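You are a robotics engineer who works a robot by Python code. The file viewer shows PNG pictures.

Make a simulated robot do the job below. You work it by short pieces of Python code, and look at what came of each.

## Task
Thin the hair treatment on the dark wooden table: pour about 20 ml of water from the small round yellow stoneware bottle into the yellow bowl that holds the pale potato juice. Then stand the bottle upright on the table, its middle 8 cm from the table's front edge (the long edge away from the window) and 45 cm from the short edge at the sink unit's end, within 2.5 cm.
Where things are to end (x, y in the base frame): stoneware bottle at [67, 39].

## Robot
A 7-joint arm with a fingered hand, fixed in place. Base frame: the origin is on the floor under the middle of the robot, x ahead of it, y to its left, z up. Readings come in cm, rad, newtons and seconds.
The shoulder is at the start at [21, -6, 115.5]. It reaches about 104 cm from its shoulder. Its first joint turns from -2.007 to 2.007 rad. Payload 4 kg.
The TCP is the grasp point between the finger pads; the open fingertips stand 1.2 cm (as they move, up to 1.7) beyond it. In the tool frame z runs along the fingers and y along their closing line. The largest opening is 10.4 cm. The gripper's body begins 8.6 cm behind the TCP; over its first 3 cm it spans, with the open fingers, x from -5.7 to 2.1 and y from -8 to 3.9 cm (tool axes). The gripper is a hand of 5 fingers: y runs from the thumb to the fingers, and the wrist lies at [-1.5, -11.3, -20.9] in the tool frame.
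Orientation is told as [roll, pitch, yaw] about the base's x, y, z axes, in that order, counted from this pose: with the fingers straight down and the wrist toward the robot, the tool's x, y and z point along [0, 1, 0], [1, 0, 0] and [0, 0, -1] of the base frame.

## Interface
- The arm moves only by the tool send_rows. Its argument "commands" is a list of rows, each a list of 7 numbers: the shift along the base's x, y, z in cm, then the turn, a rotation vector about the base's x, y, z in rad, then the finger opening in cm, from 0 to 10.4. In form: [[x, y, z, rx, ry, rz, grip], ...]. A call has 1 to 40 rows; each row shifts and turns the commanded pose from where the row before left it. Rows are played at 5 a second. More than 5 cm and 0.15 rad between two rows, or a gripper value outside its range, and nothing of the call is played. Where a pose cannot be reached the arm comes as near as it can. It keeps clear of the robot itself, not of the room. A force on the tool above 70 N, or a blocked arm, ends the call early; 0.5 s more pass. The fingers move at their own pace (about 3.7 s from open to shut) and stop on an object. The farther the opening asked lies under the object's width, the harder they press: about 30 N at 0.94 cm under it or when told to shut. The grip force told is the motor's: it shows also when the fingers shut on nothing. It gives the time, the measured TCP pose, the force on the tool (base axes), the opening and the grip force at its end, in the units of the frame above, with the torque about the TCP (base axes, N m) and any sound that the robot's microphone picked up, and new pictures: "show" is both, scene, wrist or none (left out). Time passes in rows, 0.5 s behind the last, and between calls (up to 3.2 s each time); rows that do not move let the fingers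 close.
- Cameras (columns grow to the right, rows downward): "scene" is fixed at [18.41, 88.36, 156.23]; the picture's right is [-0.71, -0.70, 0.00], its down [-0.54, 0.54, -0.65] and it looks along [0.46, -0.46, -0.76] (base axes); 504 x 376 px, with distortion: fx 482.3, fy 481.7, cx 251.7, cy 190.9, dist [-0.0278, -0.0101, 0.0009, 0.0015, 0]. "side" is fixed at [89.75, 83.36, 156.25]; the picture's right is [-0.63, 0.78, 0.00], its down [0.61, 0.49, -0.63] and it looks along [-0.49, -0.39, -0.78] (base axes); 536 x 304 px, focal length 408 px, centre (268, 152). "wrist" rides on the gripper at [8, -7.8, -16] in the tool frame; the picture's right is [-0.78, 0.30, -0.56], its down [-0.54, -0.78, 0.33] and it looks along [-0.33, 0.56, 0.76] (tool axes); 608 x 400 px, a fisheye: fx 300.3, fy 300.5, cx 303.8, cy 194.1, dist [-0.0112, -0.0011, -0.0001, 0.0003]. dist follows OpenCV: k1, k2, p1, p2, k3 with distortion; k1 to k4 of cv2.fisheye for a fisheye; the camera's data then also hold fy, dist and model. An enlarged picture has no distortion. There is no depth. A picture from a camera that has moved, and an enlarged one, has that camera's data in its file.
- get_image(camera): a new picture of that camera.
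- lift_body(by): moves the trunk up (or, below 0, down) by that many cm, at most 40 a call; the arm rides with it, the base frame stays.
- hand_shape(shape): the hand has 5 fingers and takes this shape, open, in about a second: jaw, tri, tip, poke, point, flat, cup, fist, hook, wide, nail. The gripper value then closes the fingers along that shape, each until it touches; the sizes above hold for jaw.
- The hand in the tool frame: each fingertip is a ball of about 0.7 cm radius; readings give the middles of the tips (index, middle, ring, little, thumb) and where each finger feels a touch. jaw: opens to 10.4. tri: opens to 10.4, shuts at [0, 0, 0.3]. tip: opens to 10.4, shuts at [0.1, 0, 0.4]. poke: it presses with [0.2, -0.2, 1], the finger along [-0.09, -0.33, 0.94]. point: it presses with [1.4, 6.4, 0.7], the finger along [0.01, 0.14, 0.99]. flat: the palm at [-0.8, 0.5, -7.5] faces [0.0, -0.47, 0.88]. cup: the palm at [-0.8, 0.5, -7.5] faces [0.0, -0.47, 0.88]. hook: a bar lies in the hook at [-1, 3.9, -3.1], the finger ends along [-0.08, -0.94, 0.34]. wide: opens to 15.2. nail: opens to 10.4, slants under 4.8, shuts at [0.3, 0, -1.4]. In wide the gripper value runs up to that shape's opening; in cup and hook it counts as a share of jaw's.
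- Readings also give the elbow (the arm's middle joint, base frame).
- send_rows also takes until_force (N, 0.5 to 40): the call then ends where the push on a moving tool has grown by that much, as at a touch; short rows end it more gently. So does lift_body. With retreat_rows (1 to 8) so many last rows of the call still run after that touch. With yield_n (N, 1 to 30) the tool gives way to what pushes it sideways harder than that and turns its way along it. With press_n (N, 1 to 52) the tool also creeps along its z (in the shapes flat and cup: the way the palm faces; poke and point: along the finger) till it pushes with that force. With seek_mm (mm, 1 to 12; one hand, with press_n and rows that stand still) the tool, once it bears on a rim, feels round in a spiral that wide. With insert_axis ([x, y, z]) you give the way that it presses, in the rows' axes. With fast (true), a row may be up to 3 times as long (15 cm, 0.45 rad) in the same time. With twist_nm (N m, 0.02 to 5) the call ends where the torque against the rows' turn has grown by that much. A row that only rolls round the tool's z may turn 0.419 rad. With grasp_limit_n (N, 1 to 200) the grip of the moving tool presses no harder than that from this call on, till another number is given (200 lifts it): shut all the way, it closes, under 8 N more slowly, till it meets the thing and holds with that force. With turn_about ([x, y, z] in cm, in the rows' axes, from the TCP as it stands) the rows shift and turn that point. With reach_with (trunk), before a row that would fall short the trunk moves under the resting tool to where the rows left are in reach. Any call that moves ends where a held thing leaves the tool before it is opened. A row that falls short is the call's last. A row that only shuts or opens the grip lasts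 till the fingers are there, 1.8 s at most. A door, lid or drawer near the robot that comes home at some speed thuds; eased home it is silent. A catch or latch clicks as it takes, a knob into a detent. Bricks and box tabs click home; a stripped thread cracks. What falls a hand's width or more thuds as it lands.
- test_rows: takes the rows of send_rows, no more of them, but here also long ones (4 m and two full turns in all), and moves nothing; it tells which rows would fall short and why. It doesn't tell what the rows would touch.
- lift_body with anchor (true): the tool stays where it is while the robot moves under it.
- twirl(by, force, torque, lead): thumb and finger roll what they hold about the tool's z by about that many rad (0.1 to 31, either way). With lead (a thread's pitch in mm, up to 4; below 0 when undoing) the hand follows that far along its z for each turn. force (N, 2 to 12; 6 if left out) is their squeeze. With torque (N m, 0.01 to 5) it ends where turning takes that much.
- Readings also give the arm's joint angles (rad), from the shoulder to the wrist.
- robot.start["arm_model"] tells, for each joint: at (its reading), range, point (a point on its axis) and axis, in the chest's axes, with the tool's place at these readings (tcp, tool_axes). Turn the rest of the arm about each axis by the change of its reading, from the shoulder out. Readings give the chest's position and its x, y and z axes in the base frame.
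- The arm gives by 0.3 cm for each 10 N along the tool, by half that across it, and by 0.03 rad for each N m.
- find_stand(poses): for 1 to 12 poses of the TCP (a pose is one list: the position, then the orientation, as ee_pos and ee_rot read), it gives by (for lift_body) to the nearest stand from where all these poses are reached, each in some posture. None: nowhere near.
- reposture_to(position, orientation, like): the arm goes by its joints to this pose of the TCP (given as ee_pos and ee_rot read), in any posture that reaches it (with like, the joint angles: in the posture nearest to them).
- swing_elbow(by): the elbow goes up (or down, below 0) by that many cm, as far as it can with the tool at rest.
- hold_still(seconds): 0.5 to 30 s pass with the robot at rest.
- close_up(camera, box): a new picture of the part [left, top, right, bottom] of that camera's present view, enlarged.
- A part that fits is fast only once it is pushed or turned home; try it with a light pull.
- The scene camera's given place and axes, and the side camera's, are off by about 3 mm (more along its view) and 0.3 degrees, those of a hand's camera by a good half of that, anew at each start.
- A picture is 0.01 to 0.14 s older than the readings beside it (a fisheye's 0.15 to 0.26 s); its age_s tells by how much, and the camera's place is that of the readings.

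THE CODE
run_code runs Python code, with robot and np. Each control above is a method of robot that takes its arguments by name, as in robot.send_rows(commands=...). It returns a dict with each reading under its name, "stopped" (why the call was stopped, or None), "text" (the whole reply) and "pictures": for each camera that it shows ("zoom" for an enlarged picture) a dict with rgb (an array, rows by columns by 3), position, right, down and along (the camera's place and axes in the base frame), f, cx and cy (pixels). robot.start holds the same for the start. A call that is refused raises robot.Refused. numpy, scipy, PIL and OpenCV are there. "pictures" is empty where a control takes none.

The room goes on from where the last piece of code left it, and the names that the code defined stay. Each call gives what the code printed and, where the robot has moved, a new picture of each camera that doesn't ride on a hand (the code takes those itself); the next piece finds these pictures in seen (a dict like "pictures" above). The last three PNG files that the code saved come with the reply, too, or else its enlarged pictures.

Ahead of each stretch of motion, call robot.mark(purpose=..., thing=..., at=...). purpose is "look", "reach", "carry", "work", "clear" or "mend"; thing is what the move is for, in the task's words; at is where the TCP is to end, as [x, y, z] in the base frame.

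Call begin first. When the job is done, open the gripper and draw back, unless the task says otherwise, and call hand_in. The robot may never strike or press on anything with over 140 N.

Request:
begin()

```text
The code runs in /workdir/runs/start0.
time_s: 0.0
ee_pos: [54.11, 29.11, 110.7]
ee_rot: [0.0, 0.001, 0.0]
contact_force: [0.3, -0.3, 0.8]
torque: [-0.01, -0.04, 0.01]
gripper_width: 10.34
gripper_force: 0.0
shape: jaw
fingertips: [[0.61, 5.77, 0.27], [-1.01, 5.89, 0.38], [-2.77, 5.93, 0.0], [-4.29, 5.68, -1.87], [0.03, -5.87, 0.19]]
joint angles: [-1.178, 0.182, -0.199, 2.215, -0.99, 0.599, 1.787]
elbow: [26.03, 4.29, 156.64]
trunk travel left (down, up): [-69.0, 22.0]
chest position: [21.04, 0.04, 115.42]
chest axes: [[1.0, 0.0004, -0.0006], [-0.0004, 1.0, -0.0003], [0.0006, 0.0003, 1.0]]
at 0 s; pictures: scene, side
```

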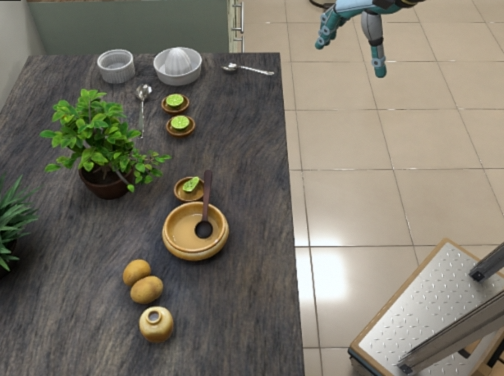

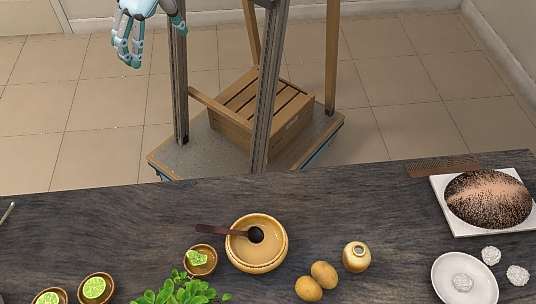

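```python
import json
from PIL import Image
s=robot.start
print(s.keys())
print(s['text'])
print(s['arm_model'])
for k,p in s['pictures'].items():
    print(k,{a:(b if a!='rgb' else b.shape) for a,b in p.items()})
r=robot.close_up(camera='scene',box=[110,160,260,360])
print({a:(b if a!='rgb' else b.shape) for a,b in r['pictures']['zoom'].items()})
r2=robot.close_up(camera='side',box=[180,190,400,304])
w=robot.get_image(camera='wrist')
Image.fromarray(r['pictures']['zoom']['rgb']).save('a.png')
Image.fromarray(r2['pictures']['zoom']['rgb']).save('b.png')
Image.fromarray(w['pictures']['wrist']['rgb']).save('c.png')
print({a:(b if a!='rgb' else b.shape) for a,b in w['pictures']['wrist'].items()})
```

```text
dict_keys(['stopped', 'text', 'time_s', 'ee_pos', 'ee_rot', 'contact_force', 'torque', 'gripper_width', 'gripper_force', 'shape', 'fingertips', 'joint angles', 'elbow', 'trunk travel left (down, up)', 'chest position', 'chest axes', 'pictures', 'arm_model'])
time_s: 0.0
ee_pos: [54.11, 29.11, 110.7]
ee_rot: [0.0, 0.001, 0.0]
contact_force: [0.3, -0.3, 0.8]
torque: [-0.01, -0.04, 0.01]
gripper_width: 10.34
gripper_force: 0.0
shape: jaw
fingertips: [[0.61, 5.77, 0.27], [-1.01, 5.89, 0.38], [-2.77, 5.93, 0.0], [-4.29, 5.68, -1.87], [0.03, -5.87, 0.19]]
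joint angles: [-1.178, 0.182, -0.199, 2.215, -0.99, 0.599, 1.787]
elbow: [26.03, 4.29, 156.64]
trunk travel left (down, up): [-69.0, 22.0]
chest position: [21.04, 0.04, 115.42]
chest axes: [[1.0, 0.0004, -0.0006], [-0.0004, 1.0, -0.0003], [0.0006, 0.0003, 1.0]]
{'at': [-1.17792, 0.18186, -0.19984, 2.215, -0.98873, 0.59917, 1.78704], 'range': [[-1.95477, 1.95477], [-0.31416, 2.70526], [-2.56563, 2.56563], [0.03491, 2.56563], [-2.86234, 2.86234], [-2.00713, 2.00713], [-3.00197, 3.00197]], 'point': [[-0.07, -6.03, -9.95], [-0.08, -6.04, 0.05], [0.8, -3.91, 12.56], [5.05, 4.3, 41.05], [11.41, 13.42, 34.96], [21.66, 27.52, 16.25], [25.87, 27.52, 10.66]], 'axis': [[0.0006, 0.0003, -1.0], [-0.9238, 0.3828, -0.0005], [0.0686, 0.1667, 0.9836], [-0.8307, 0.5555, -0.0363], [0.4006, 0.5512, -0.7319], [-0.7796, -0.2146, -0.5883], [0.6023, 0.0005, -0.7983]], 'slides': [False, False, False, False, False, False, False], 'tcp': [33.01, 29.03, -4.66], 'tool_axes': [[-0.0004, 1.0, 0.0003], [1.0, 0.0004, 0.0006], [0.0006, 0.0003, -1.0]]}
scene {'position': array([ 18.41,  88.36, 156.23]), 'right': array([-0.7109, -0.7033,  0.    ]), 'down': array([-0.5357,  0.5415, -0.6478]), 'along': array([ 0.4556, -0.4606, -0.7618]), 'f': 482.3, 'cx': 251.7, 'cy': 190.9, 'fy': 481.7, 'dist': array([-0.0278, -0.0101,  0.0009,  0.0015,  0.    ]), 'model': 'radial', 'age_s': 0.033, 'rgb': (376, 504, 3)}
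wrist {'position': array([ 46.35,  37.09, 126.69]), 'right': array([ 0.2974, -0.7764,  0.5557]), 'down': array([-0.7764, -0.5354, -0.3326]), 'along': array([ 0.5556, -0.3326, -0.762 ]), 'f': 300.3, 'cx': 303.8, 'cy': 194.1, 'fy': 300.5, 'dist': array([-0.0112, -0.0011, -0.0001,  0.0003]), 'model': 'fisheye', 'age_s': 0.187, 'rgb': (400, 608, 3)}
side {'position': array([ 89.75,  83.36, 156.25]), 'right': array([-0.6255,  0.7803,  0.    ]), 'down': array([ 0.6065,  0.4861, -0.6292]), 'along': array([-0.4909, -0.3935, -0.7773]), 'f': 407.5, 'cx': 268.0, 'cy': 152.0, 'age_s': 0.041, 'rgb': (304, 536, 3)}
{'position': array([ 18.41,  88.36, 156.23]), 'right': array([-0.7109, -0.7033,  0.    ]), 'down': array([-0.5357,  0.5415, -0.6478]), 'along': array([ 0.4556, -0.4606, -0.7618]), 'f': 901.1, 'cx': 377.5, 'cy': 58.0, 'age_s': 0.033, 'rgb': (376, 504, 3)}
{'position': array([ 46.35,  37.09, 126.69]), 'right': array([ 0.2974, -0.7764,  0.5557]), 'down': array([-0.7764, -0.5354, -0.3326]), 'along': array([ 0.5556, -0.3326, -0.762 ]), 'f': 300.3, 'cx': 303.8, 'cy': 194.1, 'fy': 300.5, 'dist': array([-0.0112, -0.0011, -0.0001,  0.0003]), 'model': 'fisheye', 'age_s': 0.187, 'rgb': (400, 608, 3)}
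at 0 s; pictures: a.png, b.png, c.png
```

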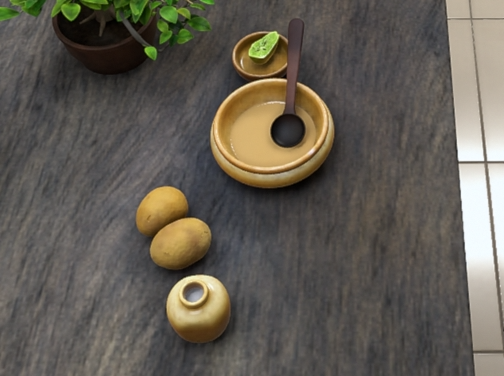

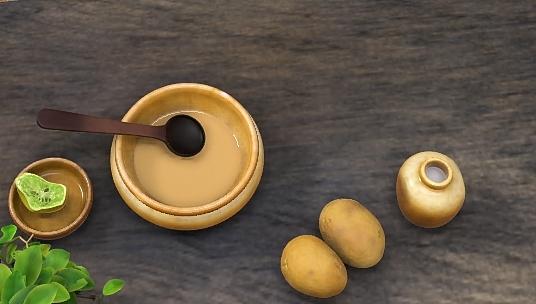

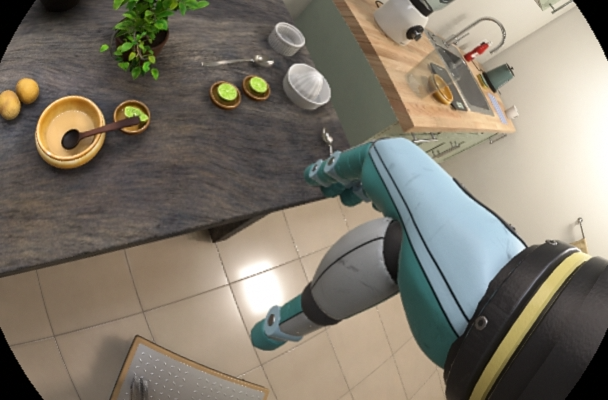

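```python
import cv2
from scipy.spatial.transform import Rotation as Rot
def ray(p,u,v):
    f=p['f'];fy=p.get('fy',f)
    K=np.array([[f,0,p['cx']],[0,fy,p['cy']],[0,0,1.]])
    pt=np.array([[[u,v]]],float)
    m=p.get('model')
    if m=='fisheye': x,y=cv2.fisheye.undistortPoints(pt,K,np.array(p['dist'],float))[0,0]
    elif m=='radial': x,y=cv2.undistortPoints(pt,K,np.array(p['dist'],float))[0,0]
    else: x,y=(u-p['cx'])/f,(v-p['cy'])/fy
    d=x*np.array(p['right'])+y*np.array(p['down'])+np.array(p['along'])
    return np.array(p['position'],float),d/np.linalg.norm(d)
def proj(p,X):
    X=np.atleast_2d(np.array(X,float))-p['position']
    c=np.stack([X@p['right'],X@p['down'],X@p['along']],1)
    f=p['f'];fy=p.get('fy',f)
    K=np.array([[f,0,p['cx']],[0,fy,p['cy']],[0,0,1.]])
    m=p.get('model')
    if m=='fisheye': return cv2.fisheye.projectPoints(c[:,None],np.zeros(3),np.zeros(3),K,np.array(p['dist'],float))[0][:,0]
    return cv2.projectPoints(c,np.zeros(3),np.zeros(3),K,np.array(p['dist'],float) if m=='radial' else None)[0][:,0]
def onz(p,u,v,z):
    o,d=ray(p,u,v);return o+d*(z-o[2])/d[2]
def tri(*obs):
    A=np.zeros((3,3));b=np.zeros(3);rs=[ray(*o) for o in obs]
    for o,d in rs:
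        M=np.eye(3)-np.outer(d,d);A+=M;b+=M@o
    X=np.linalg.solve(A,b)
    return X,[round(float(np.linalg.norm(np.cross(X-o,d))),2) for o,d in rs]
def zoom(cam,box): return robot.close_up(camera=cam,box=box)['pictures']['zoom']
def save(p,n,k=2):
    im=Image.fromarray(p['rgb'] if isinstance(p,dict) else p);im.resize((im.width*k,im.height*k),Image.LANCZOS).save(n)
zb1=zoom('scene',[116,294,196,354]); zb2=zoom('side',[317,234,397,279])
save(zb1,'a.png');save(zb2,'b.png')
for z in (zb1,zb2): print(z['f'],z['cx'],z['cy'],z['rgb'].shape)
```

```text
2981.0 847.0 -639.0 (376, 504, 3)
2730.3 -328.3 -548.1 (304, 536, 3)
at 0 s; pictures: a.png, b.png
```

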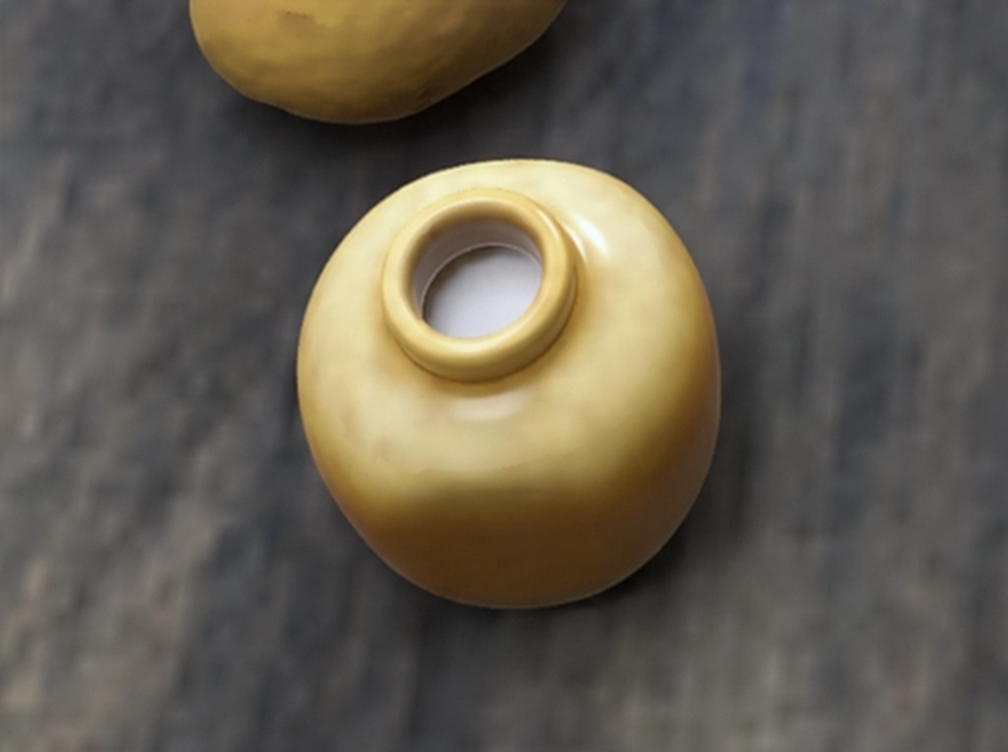

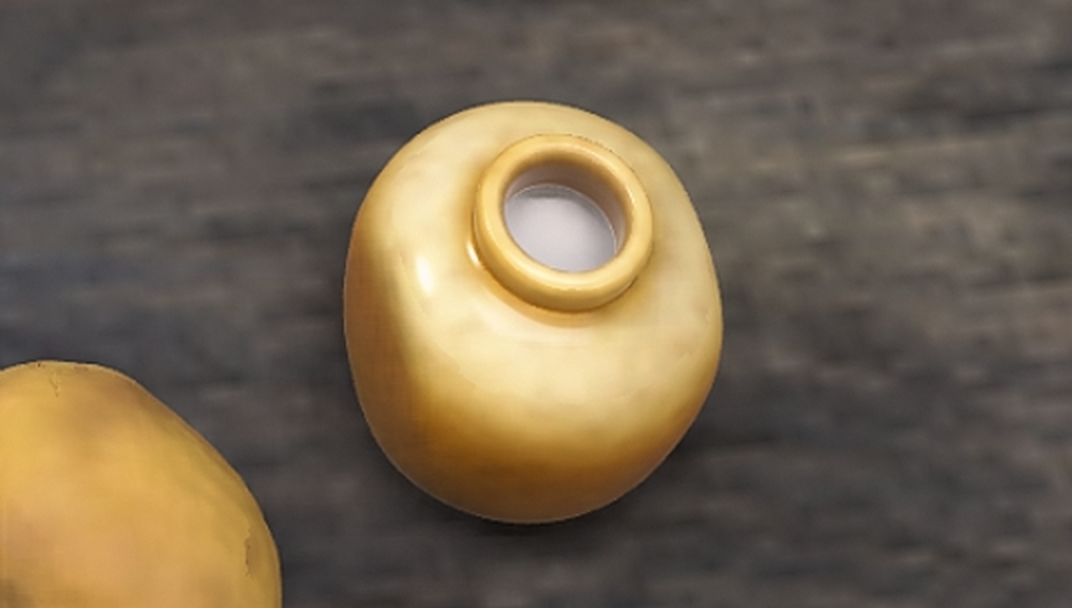

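```python
print(tri((zb1,478/2,275/2),(zb2,565/2,214/2)))
zw1=zoom('scene',[136,168,260,268]); zw2=zoom('side',[182,205,312,280])
save(zw1,'a.png');save(zw2,'b.png')
```

```text
(array([53.09767415, 75.37810605, 86.22160704]), [0.26, 0.26])
at 0 s; pictures: a.png, b.png
```

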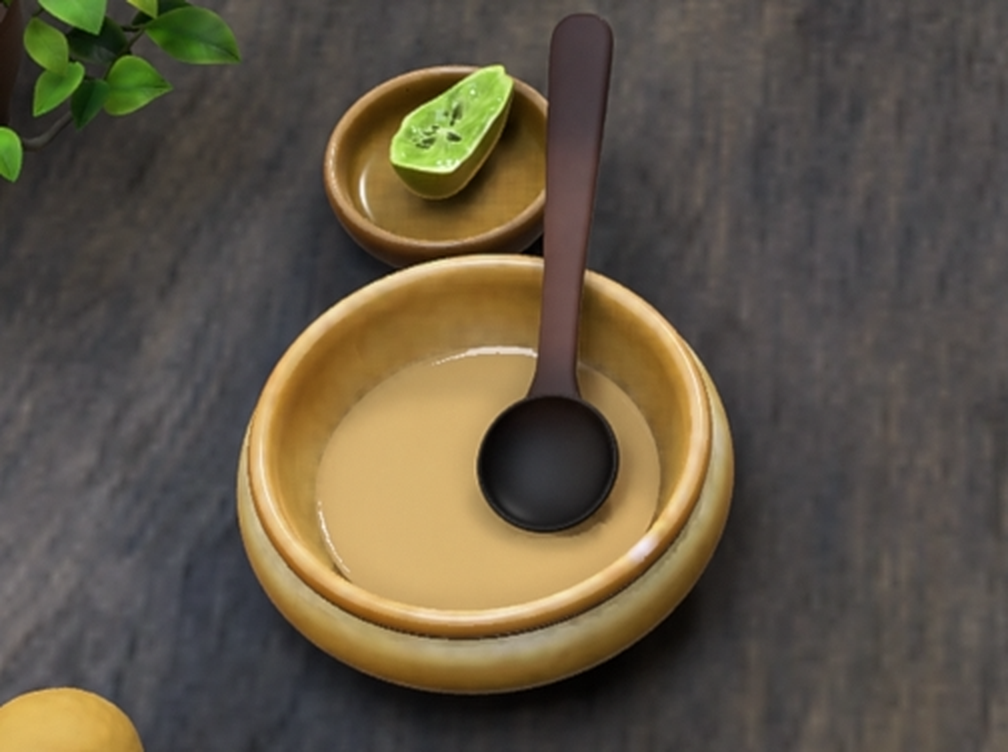

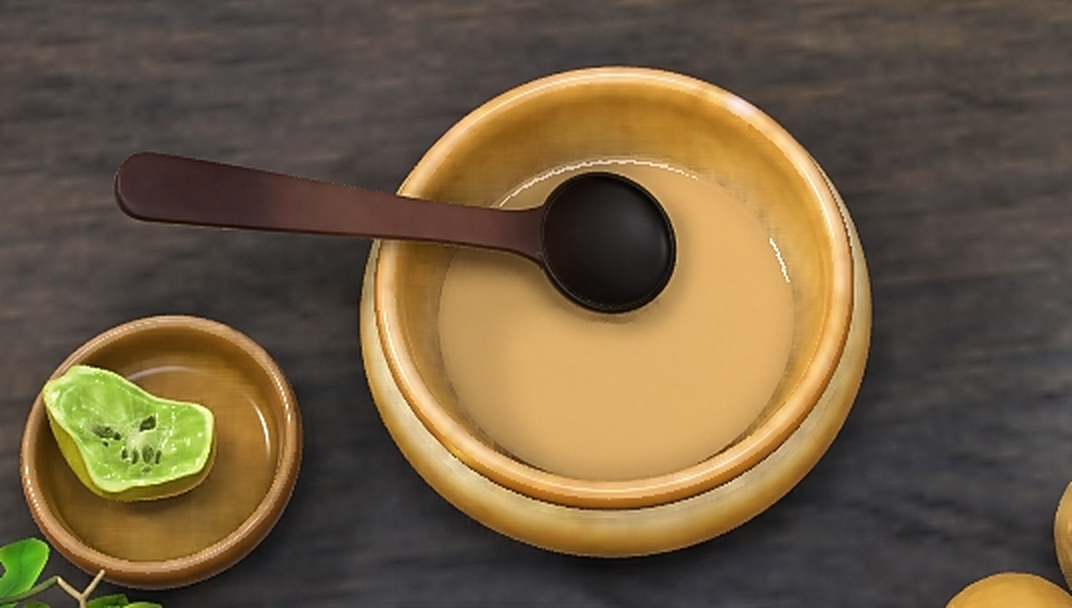

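```python
from scipy.optimize import least_squares
def fitcirc(sets,x0):
    def res(x):
        o=[]
        for p,pts,k in sets:
            for u,v in pts:
                X=onz(p,u/k,v/k,x[2]);o.append(np.hypot(X[0]-x[0],X[1]-x[1])-x[3])
        return o
    r=least_squares(res,x0);return r.x.round(2),np.round(np.std(r.fun),3)
rim1=[(490,260),(400,277),(320,325),(270,395),(257,470),(290,552),(360,602),(460,622),(560,607),(648,547),(700,455),(695,380),(640,305)]
rim2=[(615,74),(510,97),(430,165),(385,270),(400,370),(470,455),(600,495),(720,467),(810,385),(846,280),(820,180),(738,104)]
print('rim',fitcirc([(zw1,rim1,2),(zw2,rim2,2)],[60,55,84,7]))
liq1=[(500,351),(440,360),(370,392),(325,450),(317,510),(345,575),(660,470),(630,400)]
liq2=[(615,160),(520,190),(450,265),(439,330),(470,410),(700,180),(775,245),(795,320),(765,410)]
print('liq',fitcirc([(zw1,liq1,2),(zw2,liq2,2)],[60,55,82,5]))
print('spoon end',tri((zw1,582/2,20/2),(zw2,118/2,182/2)))
print('spoon bowl',tri((zw1,548/2,462/2),(zw2,609/2,241/2)))
m1=[(488,205),(430,225),(400,275),(410,325),(465,350),(525,328),(557,272),(540,222)]
m2=[(555,148),(505,170),(491,210),(515,262),(570,284),(620,266),(640,222),(615,168)]
print('mouth',fitcirc([(zb1,m1,2),(zb2,m2,2)],[53,75,86,1]))
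sc=robot.get_image(camera='scene')['pictures']['scene'];sd=robot.get_image(camera='side')['pictures']['side'];wr=w['pictures']['wrist']
save(sc,'a.png',3);save(sd,'b.png',3);save(wr,'c.png',2)
```

```text
rim (array([62.72, 58.68, 84.72,  5.46]), np.float64(0.166))
liq (array([62.67, 58.71, 82.59,  4.26]), np.float64(0.182))
spoon end (array([69.15600433, 49.16822077, 87.45511131]), [0.12, 0.12])
spoon bowl (array([61.60923782, 57.56245807, 83.47916125]), [0.23, 0.23])
mouth (array([53.11, 75.39, 86.2 ,  1.02]), np.float64(0.191))
at 0 s; pictures: a.png, b.png, c.png
```

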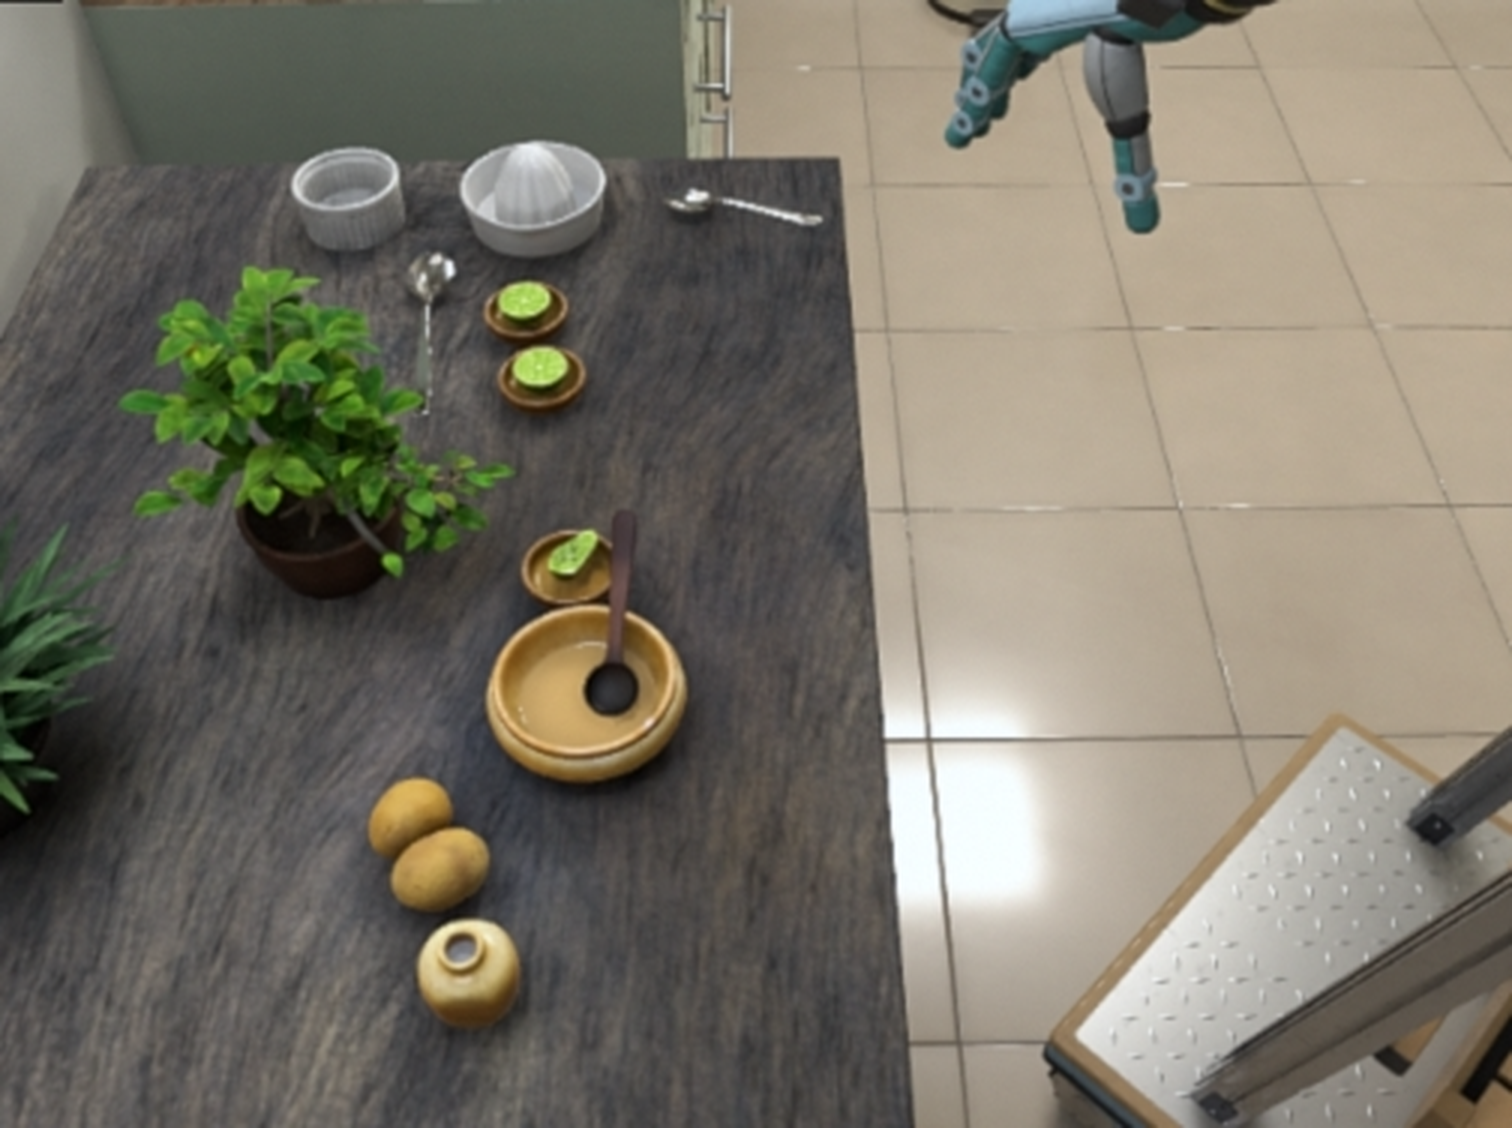

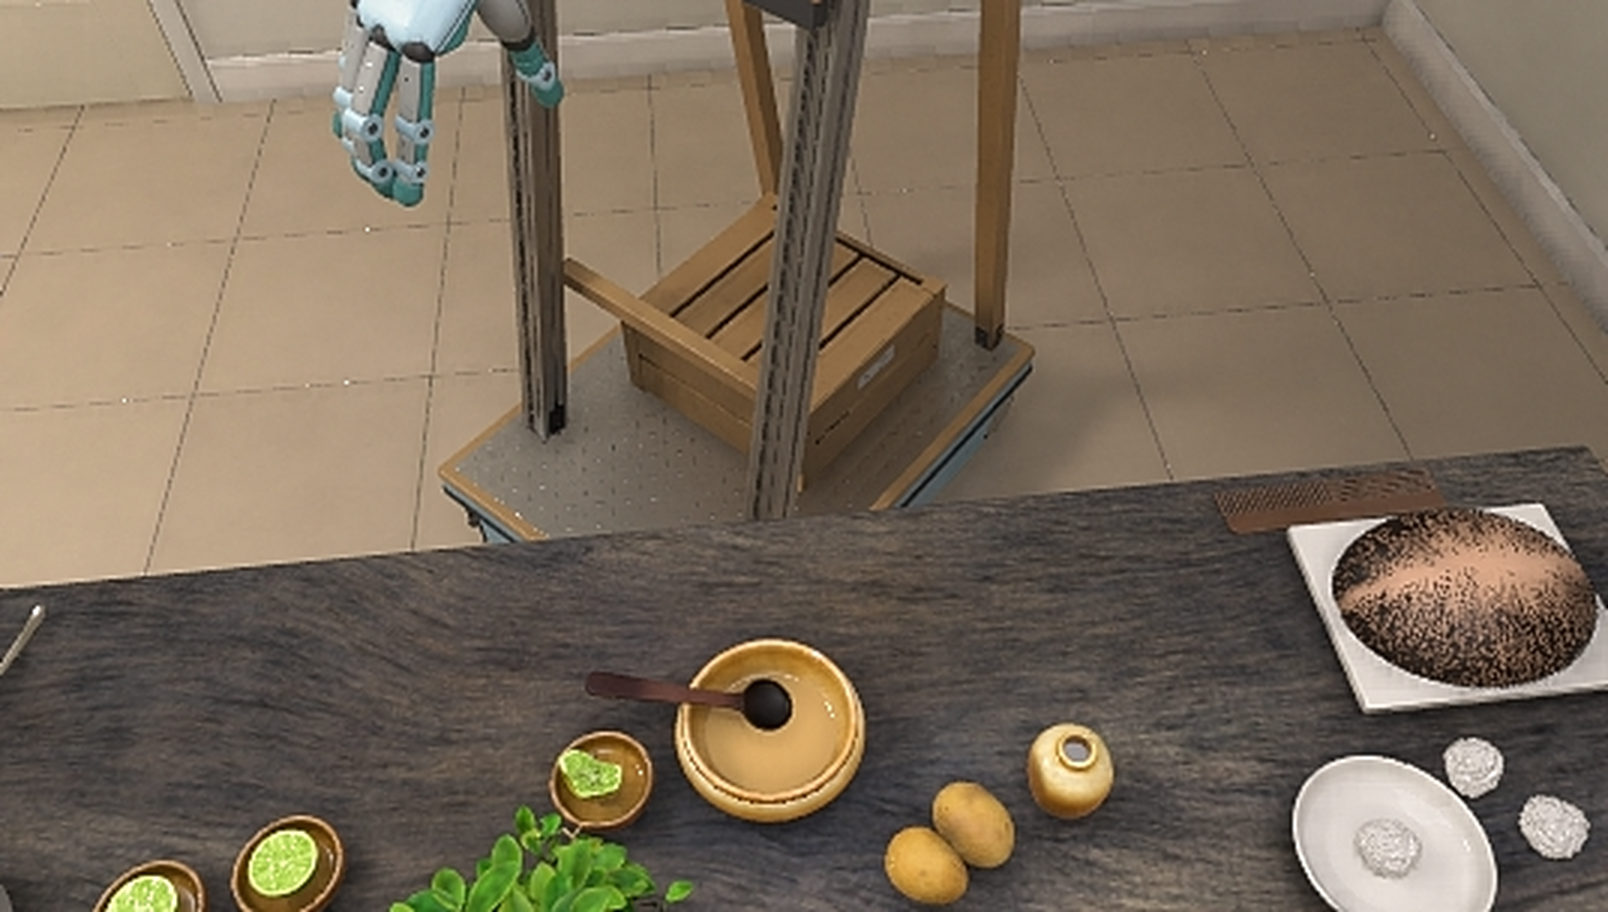

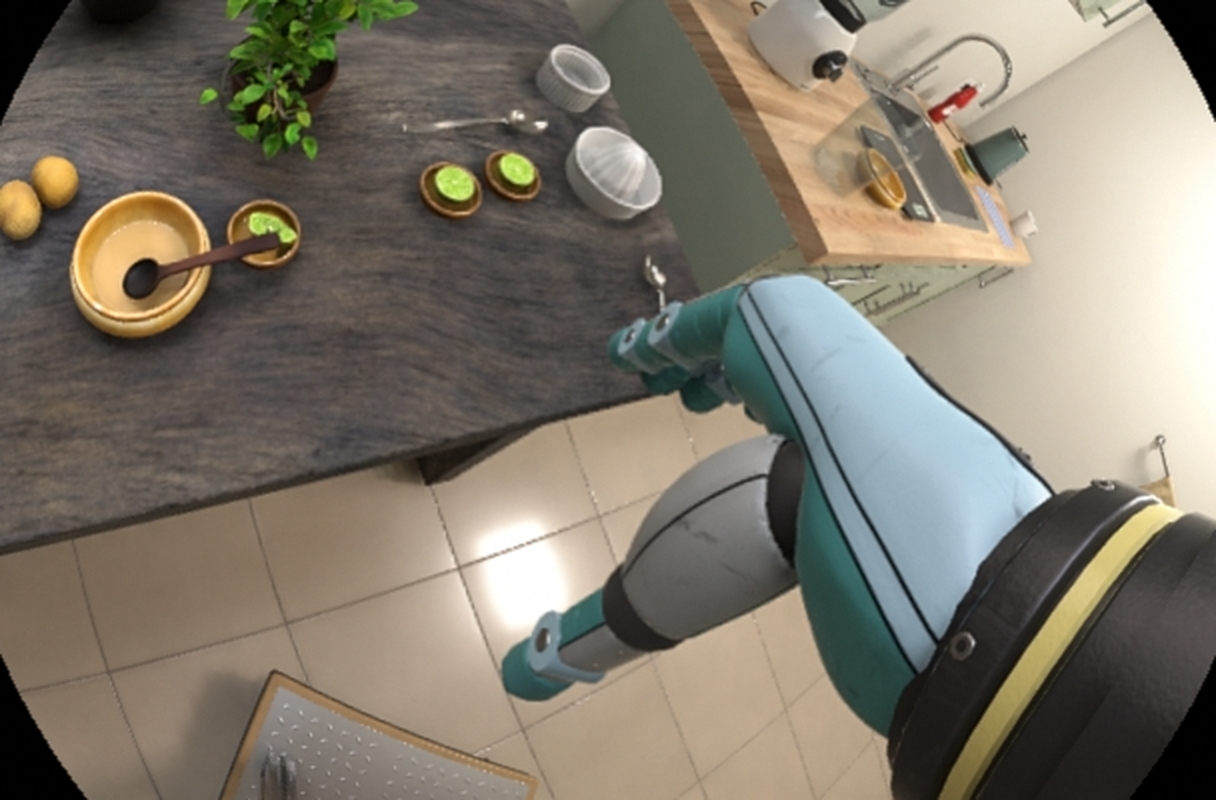

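```python
np.set_printoptions(precision=2,suppress=True,linewidth=150)
for z in (78,79,80,81,82):
    a=[onz(sc,u/3-.33,v/3-.33,z)[:2] for u,v in [(839,158),(868,510),(886,740),(914,1120)]]
    b=[onz(sd,u/3-.33,v/3-.33,z)[:2] for u,v in [(0,589),(480,544),(876,510),(1586,447)]]
    d=a[-1]-a[0];d/=np.linalg.norm(d);n=np.array([d[1],-d[0]])
    c=onz(sc,88/3-.33,167/3-.33,z)[:2]
    print(z,'corner',a[0],'dir',d,'off',np.array([(x-a[0])@n for x in a+b]),'far corner',c,'target',a[0]+45*d+8*n)
print('spoon tip',tri((sc,820/3,218/3),(sd,40/3,608/3)))
print('potato near',tri((sc,440/3,869/3),(sd,973/3,825/3),(wr,17/2,210/2)))
print('potato far',tri((sc,410/3,818/3),(sd,926/3,865/3),(wr,55/2,182/2)))
print('lime dish',tri((sc,571/3,568/3),(sd,601/3,778/3),(wr,263/2,233/2)))
print('leaf',tri((sc,392/3,564/3),(sd,680/3,890/3),(wr,208/2,96/2)))
print('leaf',tri((sc,503/3,470/3),(sd,525/3,815/3),(wr,310/2,148/2)))
print('spoon bowl',tri((zw1,548/2,462/2),(zw2,609/2,241/2),(wr,141/2,278/2)))
for nm,uv in dict(plate=(1394,850),tile1=(1288,528),tile2=(1365,710),comb=(1215,492),plateedge=(1293,830)).items(): print(nm,onz(sd,uv[0]/3,uv[1]/3,81))
```

```text
78 corner [95.9  -1.07] dir [-0.71  0.71] off [ 0.   -0.1  -0.1  -0.   -1.47 -1.61 -1.42 -1.28] far corner [145.86  49.58] target [69.65 36.35]
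79 corner [94.91  0.07] dir [-0.71  0.71] off [ 0.   -0.1  -0.09 -0.   -0.85 -0.99 -0.81 -0.66] far corner [144.23  50.08] target [68.66 37.49]
80 corner [93.92  1.22] dir [-0.71  0.71] off [ 0.   -0.1  -0.09  0.   -0.24 -0.37 -0.19 -0.05] far corner [142.61  50.57] target [67.67 38.64]
81 corner [92.93  2.36] dir [-0.71  0.71] off [ 0.   -0.1  -0.09 -0.    0.38  0.25  0.42  0.56] far corner [140.98  51.07] target [66.68 39.78]
82 corner [91.93  3.5 ] dir [-0.71  0.71] off [ 0.   -0.1  -0.09  0.    1.    0.86  1.04  1.18] far corner [139.35  51.57] target [65.69 40.92]
spoon tip (array([87.56, 10.76, 81.03]), [0.32, 0.32])
potato near (array([59.66, 72.47, 82.39]), [0.24, 0.29, 0.07])
potato far (array([63.67, 71.61, 82.36]), [0.19, 0.34, 0.18])
lime dish (array([71.86, 52.11, 82.04]), [0.14, 0.16, 0.03])
leaf (array([75.43, 62.86, 88.52]), [0.13, 0.19, 0.11])
leaf (array([77.62, 52.53, 87.66]), [0.21, 0.24, 0.08])
spoon bowl (array([61.66, 57.44, 83.3 ]), [0.2, 0.3, 0.13])
plate [43.89 94.09 81.  ]
tile1 [24.81 78.19 81.  ]
tile2 [35.72 88.79 81.  ]
comb [25.14 72.31 81.  ]
plateedge [46.64 88.58 81.  ]
at 0 s; pictures: none, as the robot has not moved
```

```python
sil1=np.array([(520,158),(450,166),(390,196),(335,250),(305,315),(297,370),(305,430),(330,490),(370,545),(410,582),(460,602),(520,608),(580,599),(640,560),(685,505),(712,440),(721,380),(714,310),(690,250),(650,203),(590,168)])/2
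sil2=np.array([(525,100),(460,110),(400,148),(362,200),(347,270),(344,325),(355,385),(385,450),(430,495),(480,516),(530,523),(590,514),(640,477),(690,410),(715,355),(722,310),(712,250),(690,195),(650,145),(590,112)])/2
from scipy.interpolate import PchipInterpolator
ZT=80.3
hs=np.array([0,.6,1.5,2.5,3.5,4.3,4.8,5.15,5.35])
def sdist(p,pts,c,rs):
    f=PchipInterpolator(hs,rs);h=np.linspace(0,hs[-1],120);R=f(h);o=[]
    for u,v in pts:
        O,d=ray(p,u,v);X=O+np.outer((ZT+h-O[2])/d[2],d)
        o.append(np.min(np.hypot(X[:,0]-c[0],X[:,1]-c[1])-R))
    return o
c1=onz(zb1,478/2,277/2,86.2);c2=onz(zb2,565/2,215/2,86.2);print(c1,c2)
r0=np.array([2.1,2.5,2.7,2.8,2.8,2.65,2.3,1.7,1.25])
def res(x):
    c1=onz(zb1,478/2,277/2,x[-1]);c2=onz(zb2,565/2,215/2,x[-1])
    return sdist(zb1,sil1,c1,x[:-1])+sdist(zb2,sil2,c2,x[:-1])+list(.05*(x[:-1]-r0))
r=least_squares(res,np.r_[r0,86.2]);print(r.x,np.std(r.fun));print(r.fun)
prof=r.x[:-1]
def draw(p,c,n):
    im=cv2.resize(p['rgb'],None,fx=2,fy=2,interpolation=cv2.INTER_CUBIC)
    t=np.linspace(0,2*np.pi,80)
    for h,R in zip(hs,prof):
        P=np.stack([c[0]+R*np.cos(t),c[1]+R*np.sin(t),ZT+h+0*t],1)
        cv2.polylines(im,[np.int32(proj(p,P)*2)],True,(255,0,0),1)
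    Image.fromarray(im).save(n)
draw(zb1,onz(zb1,478/2,277/2,r.x[-1]),'a.png');draw(zb2,onz(zb2,565/2,215/2,r.x[-1]),'b.png')
```

```text
[53.09 75.12 86.2 ] [53.14 75.65 86.2 ]
[ 1.91  2.16  2.46  2.58  2.64  2.46  2.21  1.8   1.25 86.15] 0.04273055005756728
[-0.06 -0.02  0.    0.04  0.04  0.02 -0.    0.02  0.01  0.03 -0.01 -0.06 -0.05 -0.07 -0.06 -0.02  0.04  0.05  0.03  0.02 -0.01  0.03  0.06  0.05
  0.03 -0.03 -0.05 -0.07  0.02  0.05  0.04  0.08  0.12  0.02 -0.05 -0.07 -0.07 -0.09 -0.05  0.02  0.02 -0.01 -0.02 -0.01 -0.01 -0.01 -0.01 -0.
  0.   -0.  ]
at 0 s; pictures: a.png, b.png
```

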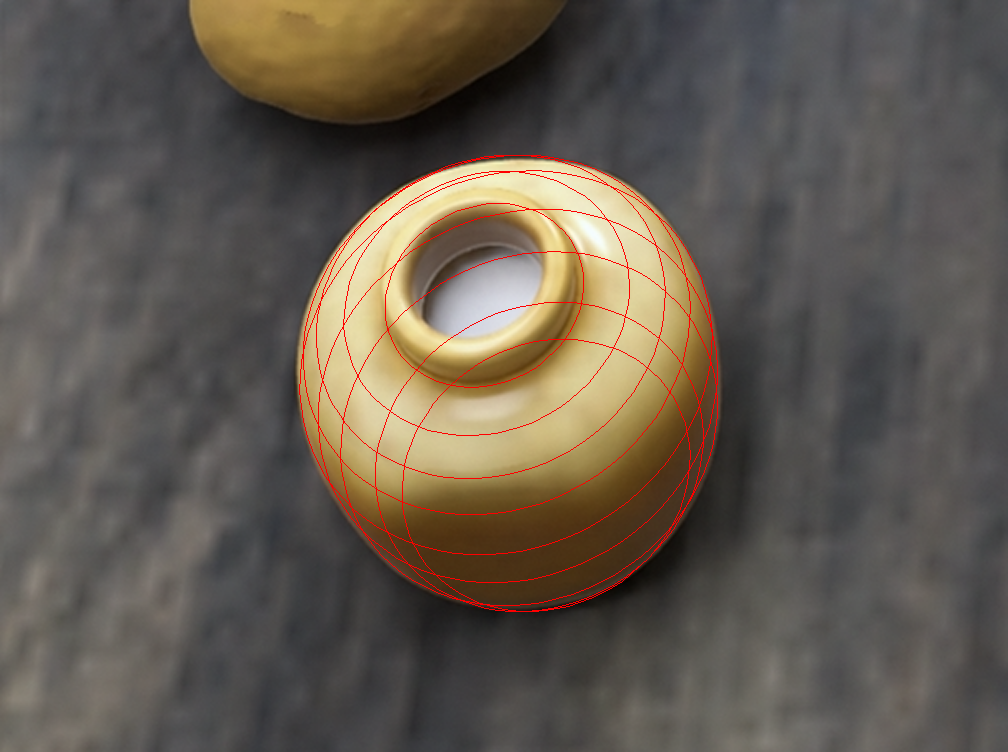

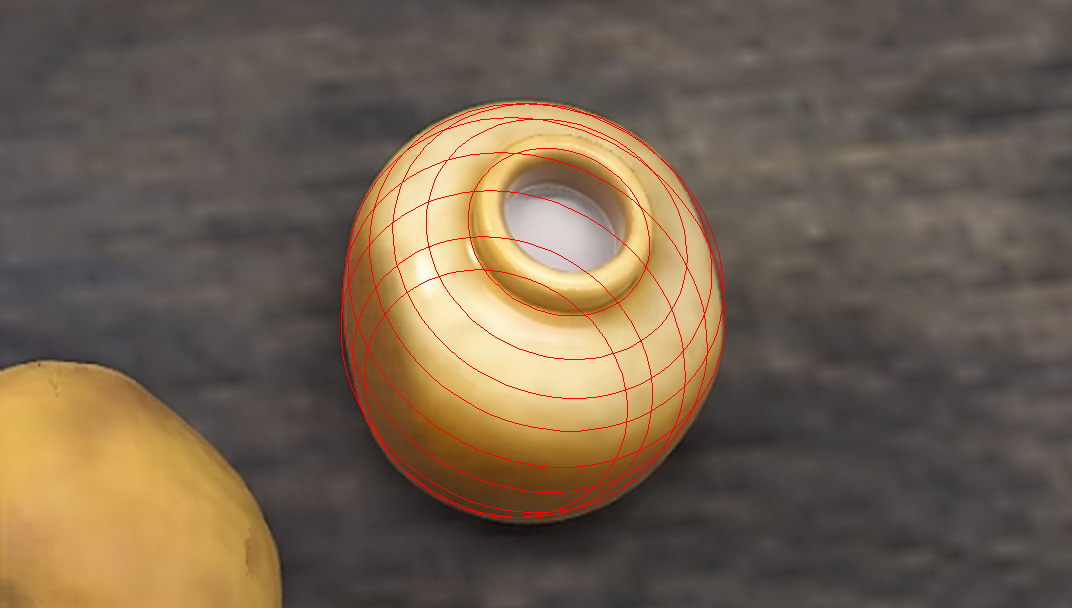

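```python
def avgzoom(cam,box,n=6):
    ps=[zoom(cam,box) for _ in range(n)]
    p=dict(ps[-1]);p['avg']=np.mean([q['rgb'].astype(float) for q in ps],0);p['rgb']=np.uint8(p['avg'].round());return p
BW1=[152,195,240,261];BW2=[206,212,308,270]
ref1=avgzoom('scene',BW1);ref2=avgzoom('side',BW2)
save(ref1,'a.png');save(ref2,'b.png')
def topview(p,z,x0=40,x1=95,y0=30,y1=90,k=10):
    xs,ys=np.meshgrid(np.arange(x0,x1,1/k),np.arange(y1,y0,-1/k))
    uv=proj(p,np.stack([xs.ravel(),ys.ravel(),z+0*xs.ravel()],1)).reshape(*xs.shape,2).astype(np.float32)
    im=cv2.remap(p['rgb'],uv[...,0],uv[...,1],cv2.INTER_CUBIC)
    for x in range(x0,x1,5): cv2.line(im,((x-x0)*k,0),((x-x0)*k,im.shape[0]),(130,130,130),1);cv2.putText(im,str(x),((x-x0)*k+2,12),0,.4,(255,255,255))
    for y in range(y0,y1,5): cv2.line(im,(0,(y1-y)*k),(im.shape[1],(y1-y)*k),(130,130,130),1);cv2.putText(im,str(y),(2,(y1-y)*k-2),0,.4,(255,255,255))
    return im
Image.fromarray(np.hstack([topview(sc,82.4),topview(sd,82.4)])).save('c.png')
R0=np.array([[0,1,0],[1,0,0],[0,0,-1.]]).T
def Rof(rot): return Rot.from_euler('xyz',rot).as_matrix()@R0
def eul(R): return Rot.from_matrix(R@R0.T).as_euler('xyz')
U=np.array([0,0,1.])
def hv(az): return np.array([np.cos(np.radians(az)),np.sin(np.radians(az)),0])
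def Rg(az,al):
    a=hv(az);al=np.radians(al);z=a*np.cos(al)-U*np.sin(al);x=U*np.cos(al)+a*np.sin(al)
    return np.stack([x,np.cross(z,x),z],1)
def rows_of(poses,p0,Ra):
    out=[]
    for p,R,g in poses:
        out.append([*map(float,np.array(p)-p0),*map(float,Rot.from_matrix(R@Ra.T).as_rotvec()),float(g)]);p0=np.array(p,float);Ra=R
    return out
P0=np.array(s['ee_pos']);RS=Rof(s['ee_rot'])
for az in (135,150,165):
  for azp in (135,150,165):
    ps=[([54,74,92],Rg(az,50),8),([53.1,75.4,83.7],Rg(az,50),8),([53.1,75.4,91],Rg(az,50),8),([64,59,91],Rg(azp,50),8),([65,59,89],Rg(azp,100),8),([65,59,89.5],Rg(azp,150),8),([65,59,92],Rg(azp,50),8),([67.2,39,92],Rg(az-20,50),8),([67.2,39,83.7],Rg(az-20,50),8)]
    print(az,azp,robot.test_rows(commands=rows_of(ps,P0,RS))['text'])
```

```text
135 135 every row is in reach
fingertips at the last pose, as now bent (base frame): [[72.1, 42.0, 83.9], [72.7, 40.9, 82.7], [73.4, 39.5, 81.9], [74.2, 37.3, 82.4], [61.8, 36.6, 83.6]]
135 150 every row is in reach
fingertips at the last pose, as now bent (base frame): [[72.1, 42.0, 83.9], [72.7, 40.9, 82.7], [73.4, 39.5, 81.9], [74.2, 37.3, 82.4], [61.8, 36.6, 83.6]]
135 165 every row is in reach
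fingertips at the last pose, as now bent (base frame): [[72.1, 42.0, 83.9], [72.7, 40.9, 82.7], [73.4, 39.5, 81.9], [74.2, 37.3, 82.4], [61.8, 36.6, 83.6]]
150 135 every row is in reach
fingertips at the last pose, as now bent (base frame): [[71.2, 43.2, 83.9], [72.1, 42.3, 82.7], [73.1, 41.1, 81.9], [74.4, 39.2, 82.4], [62.6, 35.3, 83.6]]
150 150 every row is in reach
fingertips at the last pose, as now bent (base frame): [[71.2, 43.2, 83.9], [72.1, 42.3, 82.7], [73.1, 41.1, 81.9], [74.4, 39.2, 82.4], [62.6, 35.3, 83.6]]
150 165 every row is in reach
fingertips at the last pose, as now bent (base frame): [[71.2, 43.2, 83.9], [72.1, 42.3, 82.7], [73.1, 41.1, 81.9], [74.4, 39.2, 82.4], [62.6, 35.3, 83.6]]
165 135 would fall short: row 2 (row 2: the arm is stretched; short by 2.1 cm and 0.0 rad; another posture of the arm reaches the last pose; with reach_with the robot looks for a place from which the rows are in reach)
fingertips at the last pose, as now bent (base frame): [[69.9, 44.1, 83.9], [71.0, 43.4, 82.7], [72.3, 42.6, 81.9], [74.1, 41.0, 82.4], [63.7, 34.2, 83.6]]
165 150 would fall short: row 2 (row 2: the arm is stretched; short by 2.1 cm and 0.0 rad; another posture of the arm reaches the last pose; with reach_with the robot looks for a place from which the rows are in reach)
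fingertips at the last pose, as now bent (base frame): [[69.9, 44.1, 83.9], [71.0, 43.4, 82.7], [72.3, 42.6, 81.9], [74.1, 41.0, 82.4], [63.7, 34.2, 83.6]]
165 165 would fall short: row 2 (row 2: the arm is stretched; short by 2.1 cm and 0.0 rad; another posture of the arm reaches the last pose; with reach_with the robot looks for a place from which the rows are in reach)
fingertips at the last pose, as now bent (base frame): [[69.9, 44.1, 83.9], [71.0, 43.4, 82.7], [72.3, 42.6, 81.9], [74.1, 41.0, 82.4], [63.7, 34.2, 83.6]]
at 0 s; pictures: scene, side, a.png, b.png, c.png
```

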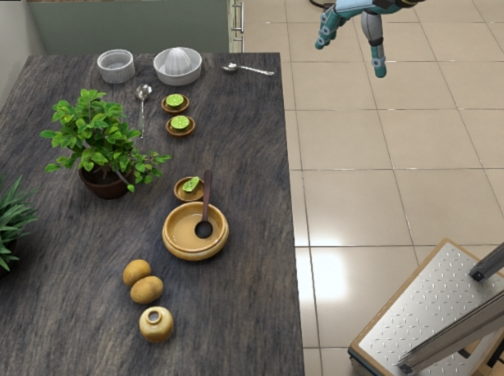

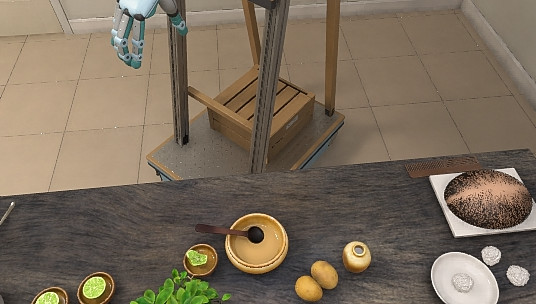

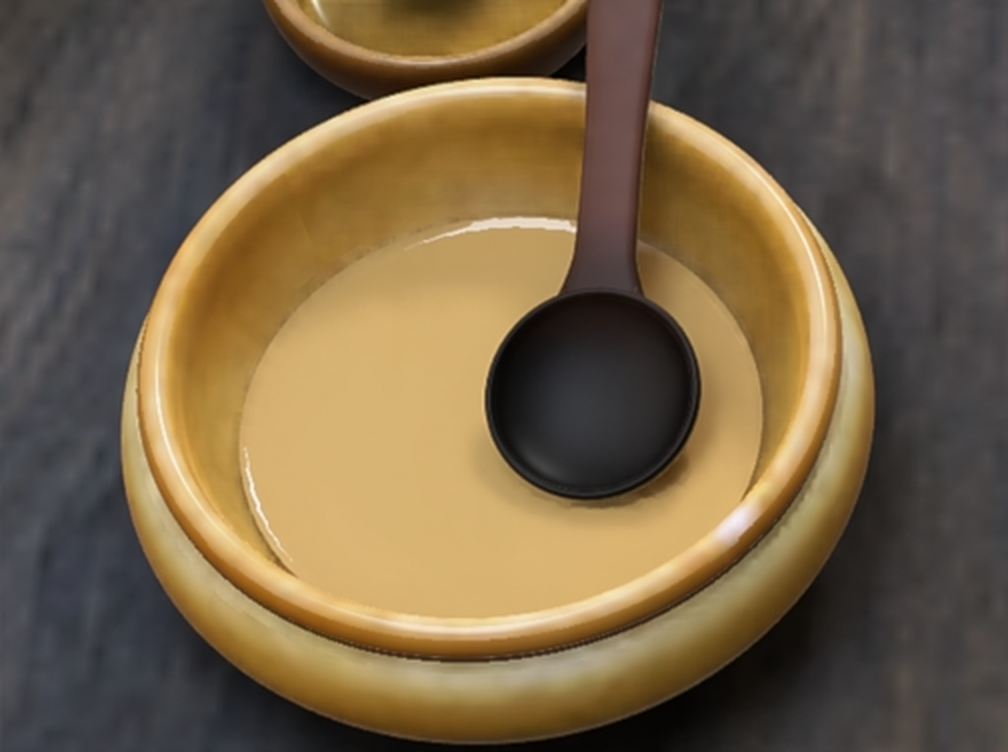

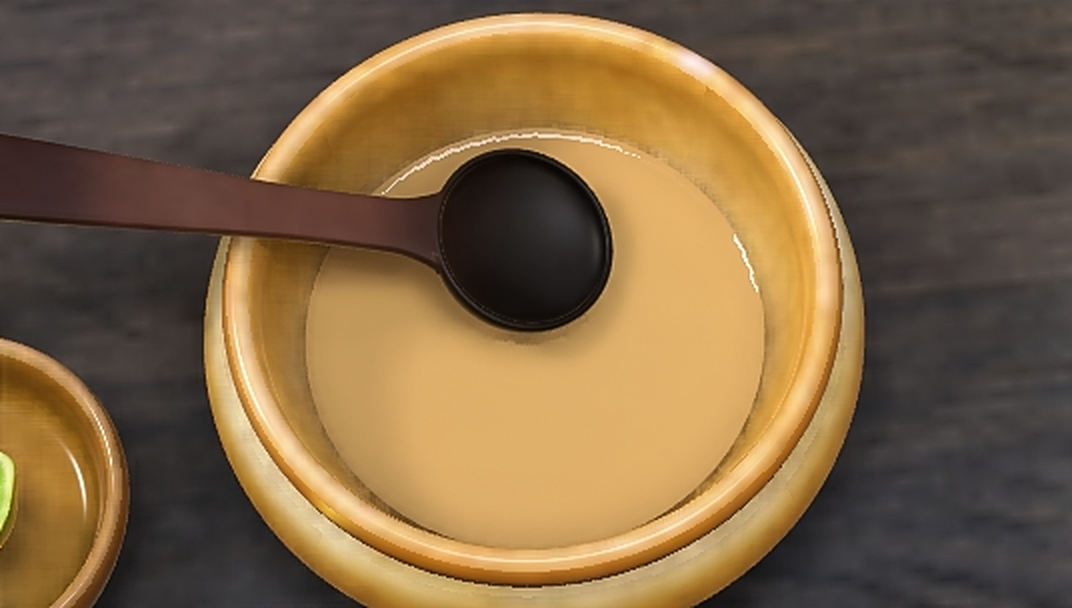

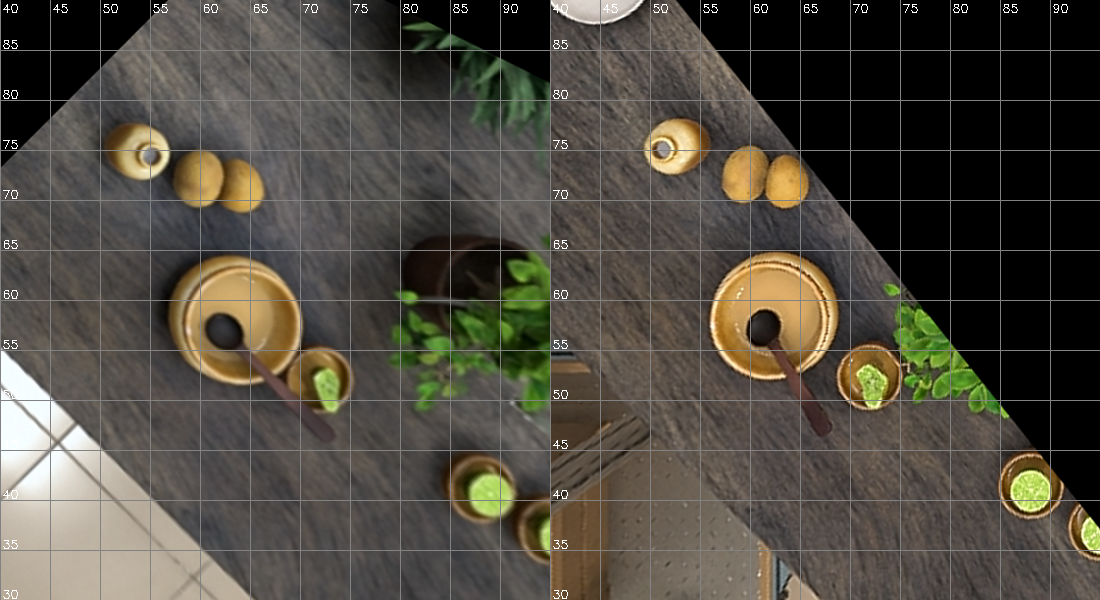

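```python
AZ=155;AL=60
B=np.array([53.1,75.4,83.6]);CT=np.array([-0.3,0,0.5])
RG=Rg(AZ,AL);PG=B-RG@CT;print(PG)
ps=[(PG+[0,0,7],RG,8.5),(PG,RG,8.5),(PG+[0,0,7],RG,5),([64,59,91],Rg(150,AL),5),([65,59,89],Rg(150,110),5),([65,59,89.5],Rg(150,165),5),([65,59,92],Rg(150,AL),5),([67.2,39,92],Rg(130,AL),5),([67.2,39,84],Rg(130,AL),5)]
t=robot.test_rows(commands=rows_of(ps,P0,RS))['text'];print(t)
cur=dict(p=P0.copy(),R=RS.copy(),g=10.4)
def slerp(Ra,Rb,t): return Rot.from_rotvec(t*Rot.from_matrix(Rb@Ra.T).as_rotvec()).as_matrix()@Ra
def ss(t): return 3*t*t-2*t**3
def bez(P,t):
    P=[np.array(p,float) for p in P]
    while len(P)>1: P=[(1-t)*a+t*b for a,b in zip(P[:-1],P[1:])]
    return P[0]
def play(poses,quiet=False,**k):
    r=robot.send_rows(commands=rows_of(poses,cur['p'],cur['R']),**k)
    if r['stopped']: cur.update(p=np.array(r['ee_pos'],float),R=Rof(r['ee_rot']),g=poses[-1][2])
    else: cur.update(p=np.array(poses[-1][0],float),R=poses[-1][1],g=poses[-1][2])
    if not quiet or r['stopped']: print(r['text'])
    return r
def curve(via,R,g,n):
    return [(bez([cur['p']]+via,ss(i/n)),slerp(cur['R'],R,ss(i/n)),cur['g']+(g-cur['g'])*ss(i/n)) for i in range(1,n+1)]
if t.startswith('every row'):
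    H=PG+[0,0,6.5]
    robot.mark(purpose='reach',thing='stoneware bottle',at=PG.tolist())
    ps=curve([H+[0,-4,9],H],RG,8.5,20)
    ps=[(p,R,8.5 if i>8 else 10.4) for i,(p,R,g) in enumerate(ps)]
    r=play(ps,show='wrist');wh=r['pictures']['wrist']
    h1=zoom('scene',[80,240,240,360]);h2=zoom('side',[280,190,440,290])
    save(h1,'a.png');save(h2,'b.png');save(wh,'c.png')
```

```text
[53.09 75.4  84.18]
every row is in reach
fingertips at the last pose, as now bent (base frame): [[71.2, 43.2, 84.1], [72.2, 42.2, 83.1], [73.2, 40.9, 82.6], [74.5, 39.0, 83.5], [62.6, 35.2, 83.9]]
time_s: 5.2
ee_pos: [53.08, 75.36, 90.65]
ee_rot: [0.527, 0.003, 1.13]
contact_force: [-0.2, 0.2, -0.3]
torque: [-0.02, 0.01, -0.01]
gripper_width: 8.61
gripper_force: 0.1
shape: jaw
fingertips: [[0.62, 4.92, 0.41], [-1.1, 4.88, 0.45], [-2.7, 5.04, 0.01], [-4.23, 4.92, -1.48], [-0.03, -5.11, 0.26]]
joint angles: [-0.712, 1.466, 1.042, 0.834, -0.714, 0.51, 0.218]
elbow: [50.9, 24.35, 117.96]
joints allow a turn about the tool's z of: [1.047, -0.524]
trunk travel left (down, up): [-69.0, 22.0]
chest position: [21.15, 0.09, 115.47]
chest axes: [[1.0, 0.0, -0.0009], [0.0, 1.0, -0.0009], [0.0009, 0.0009, 1.0]]
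at 5 s; pictures: scene, side, a.png, b.png, c.png
```

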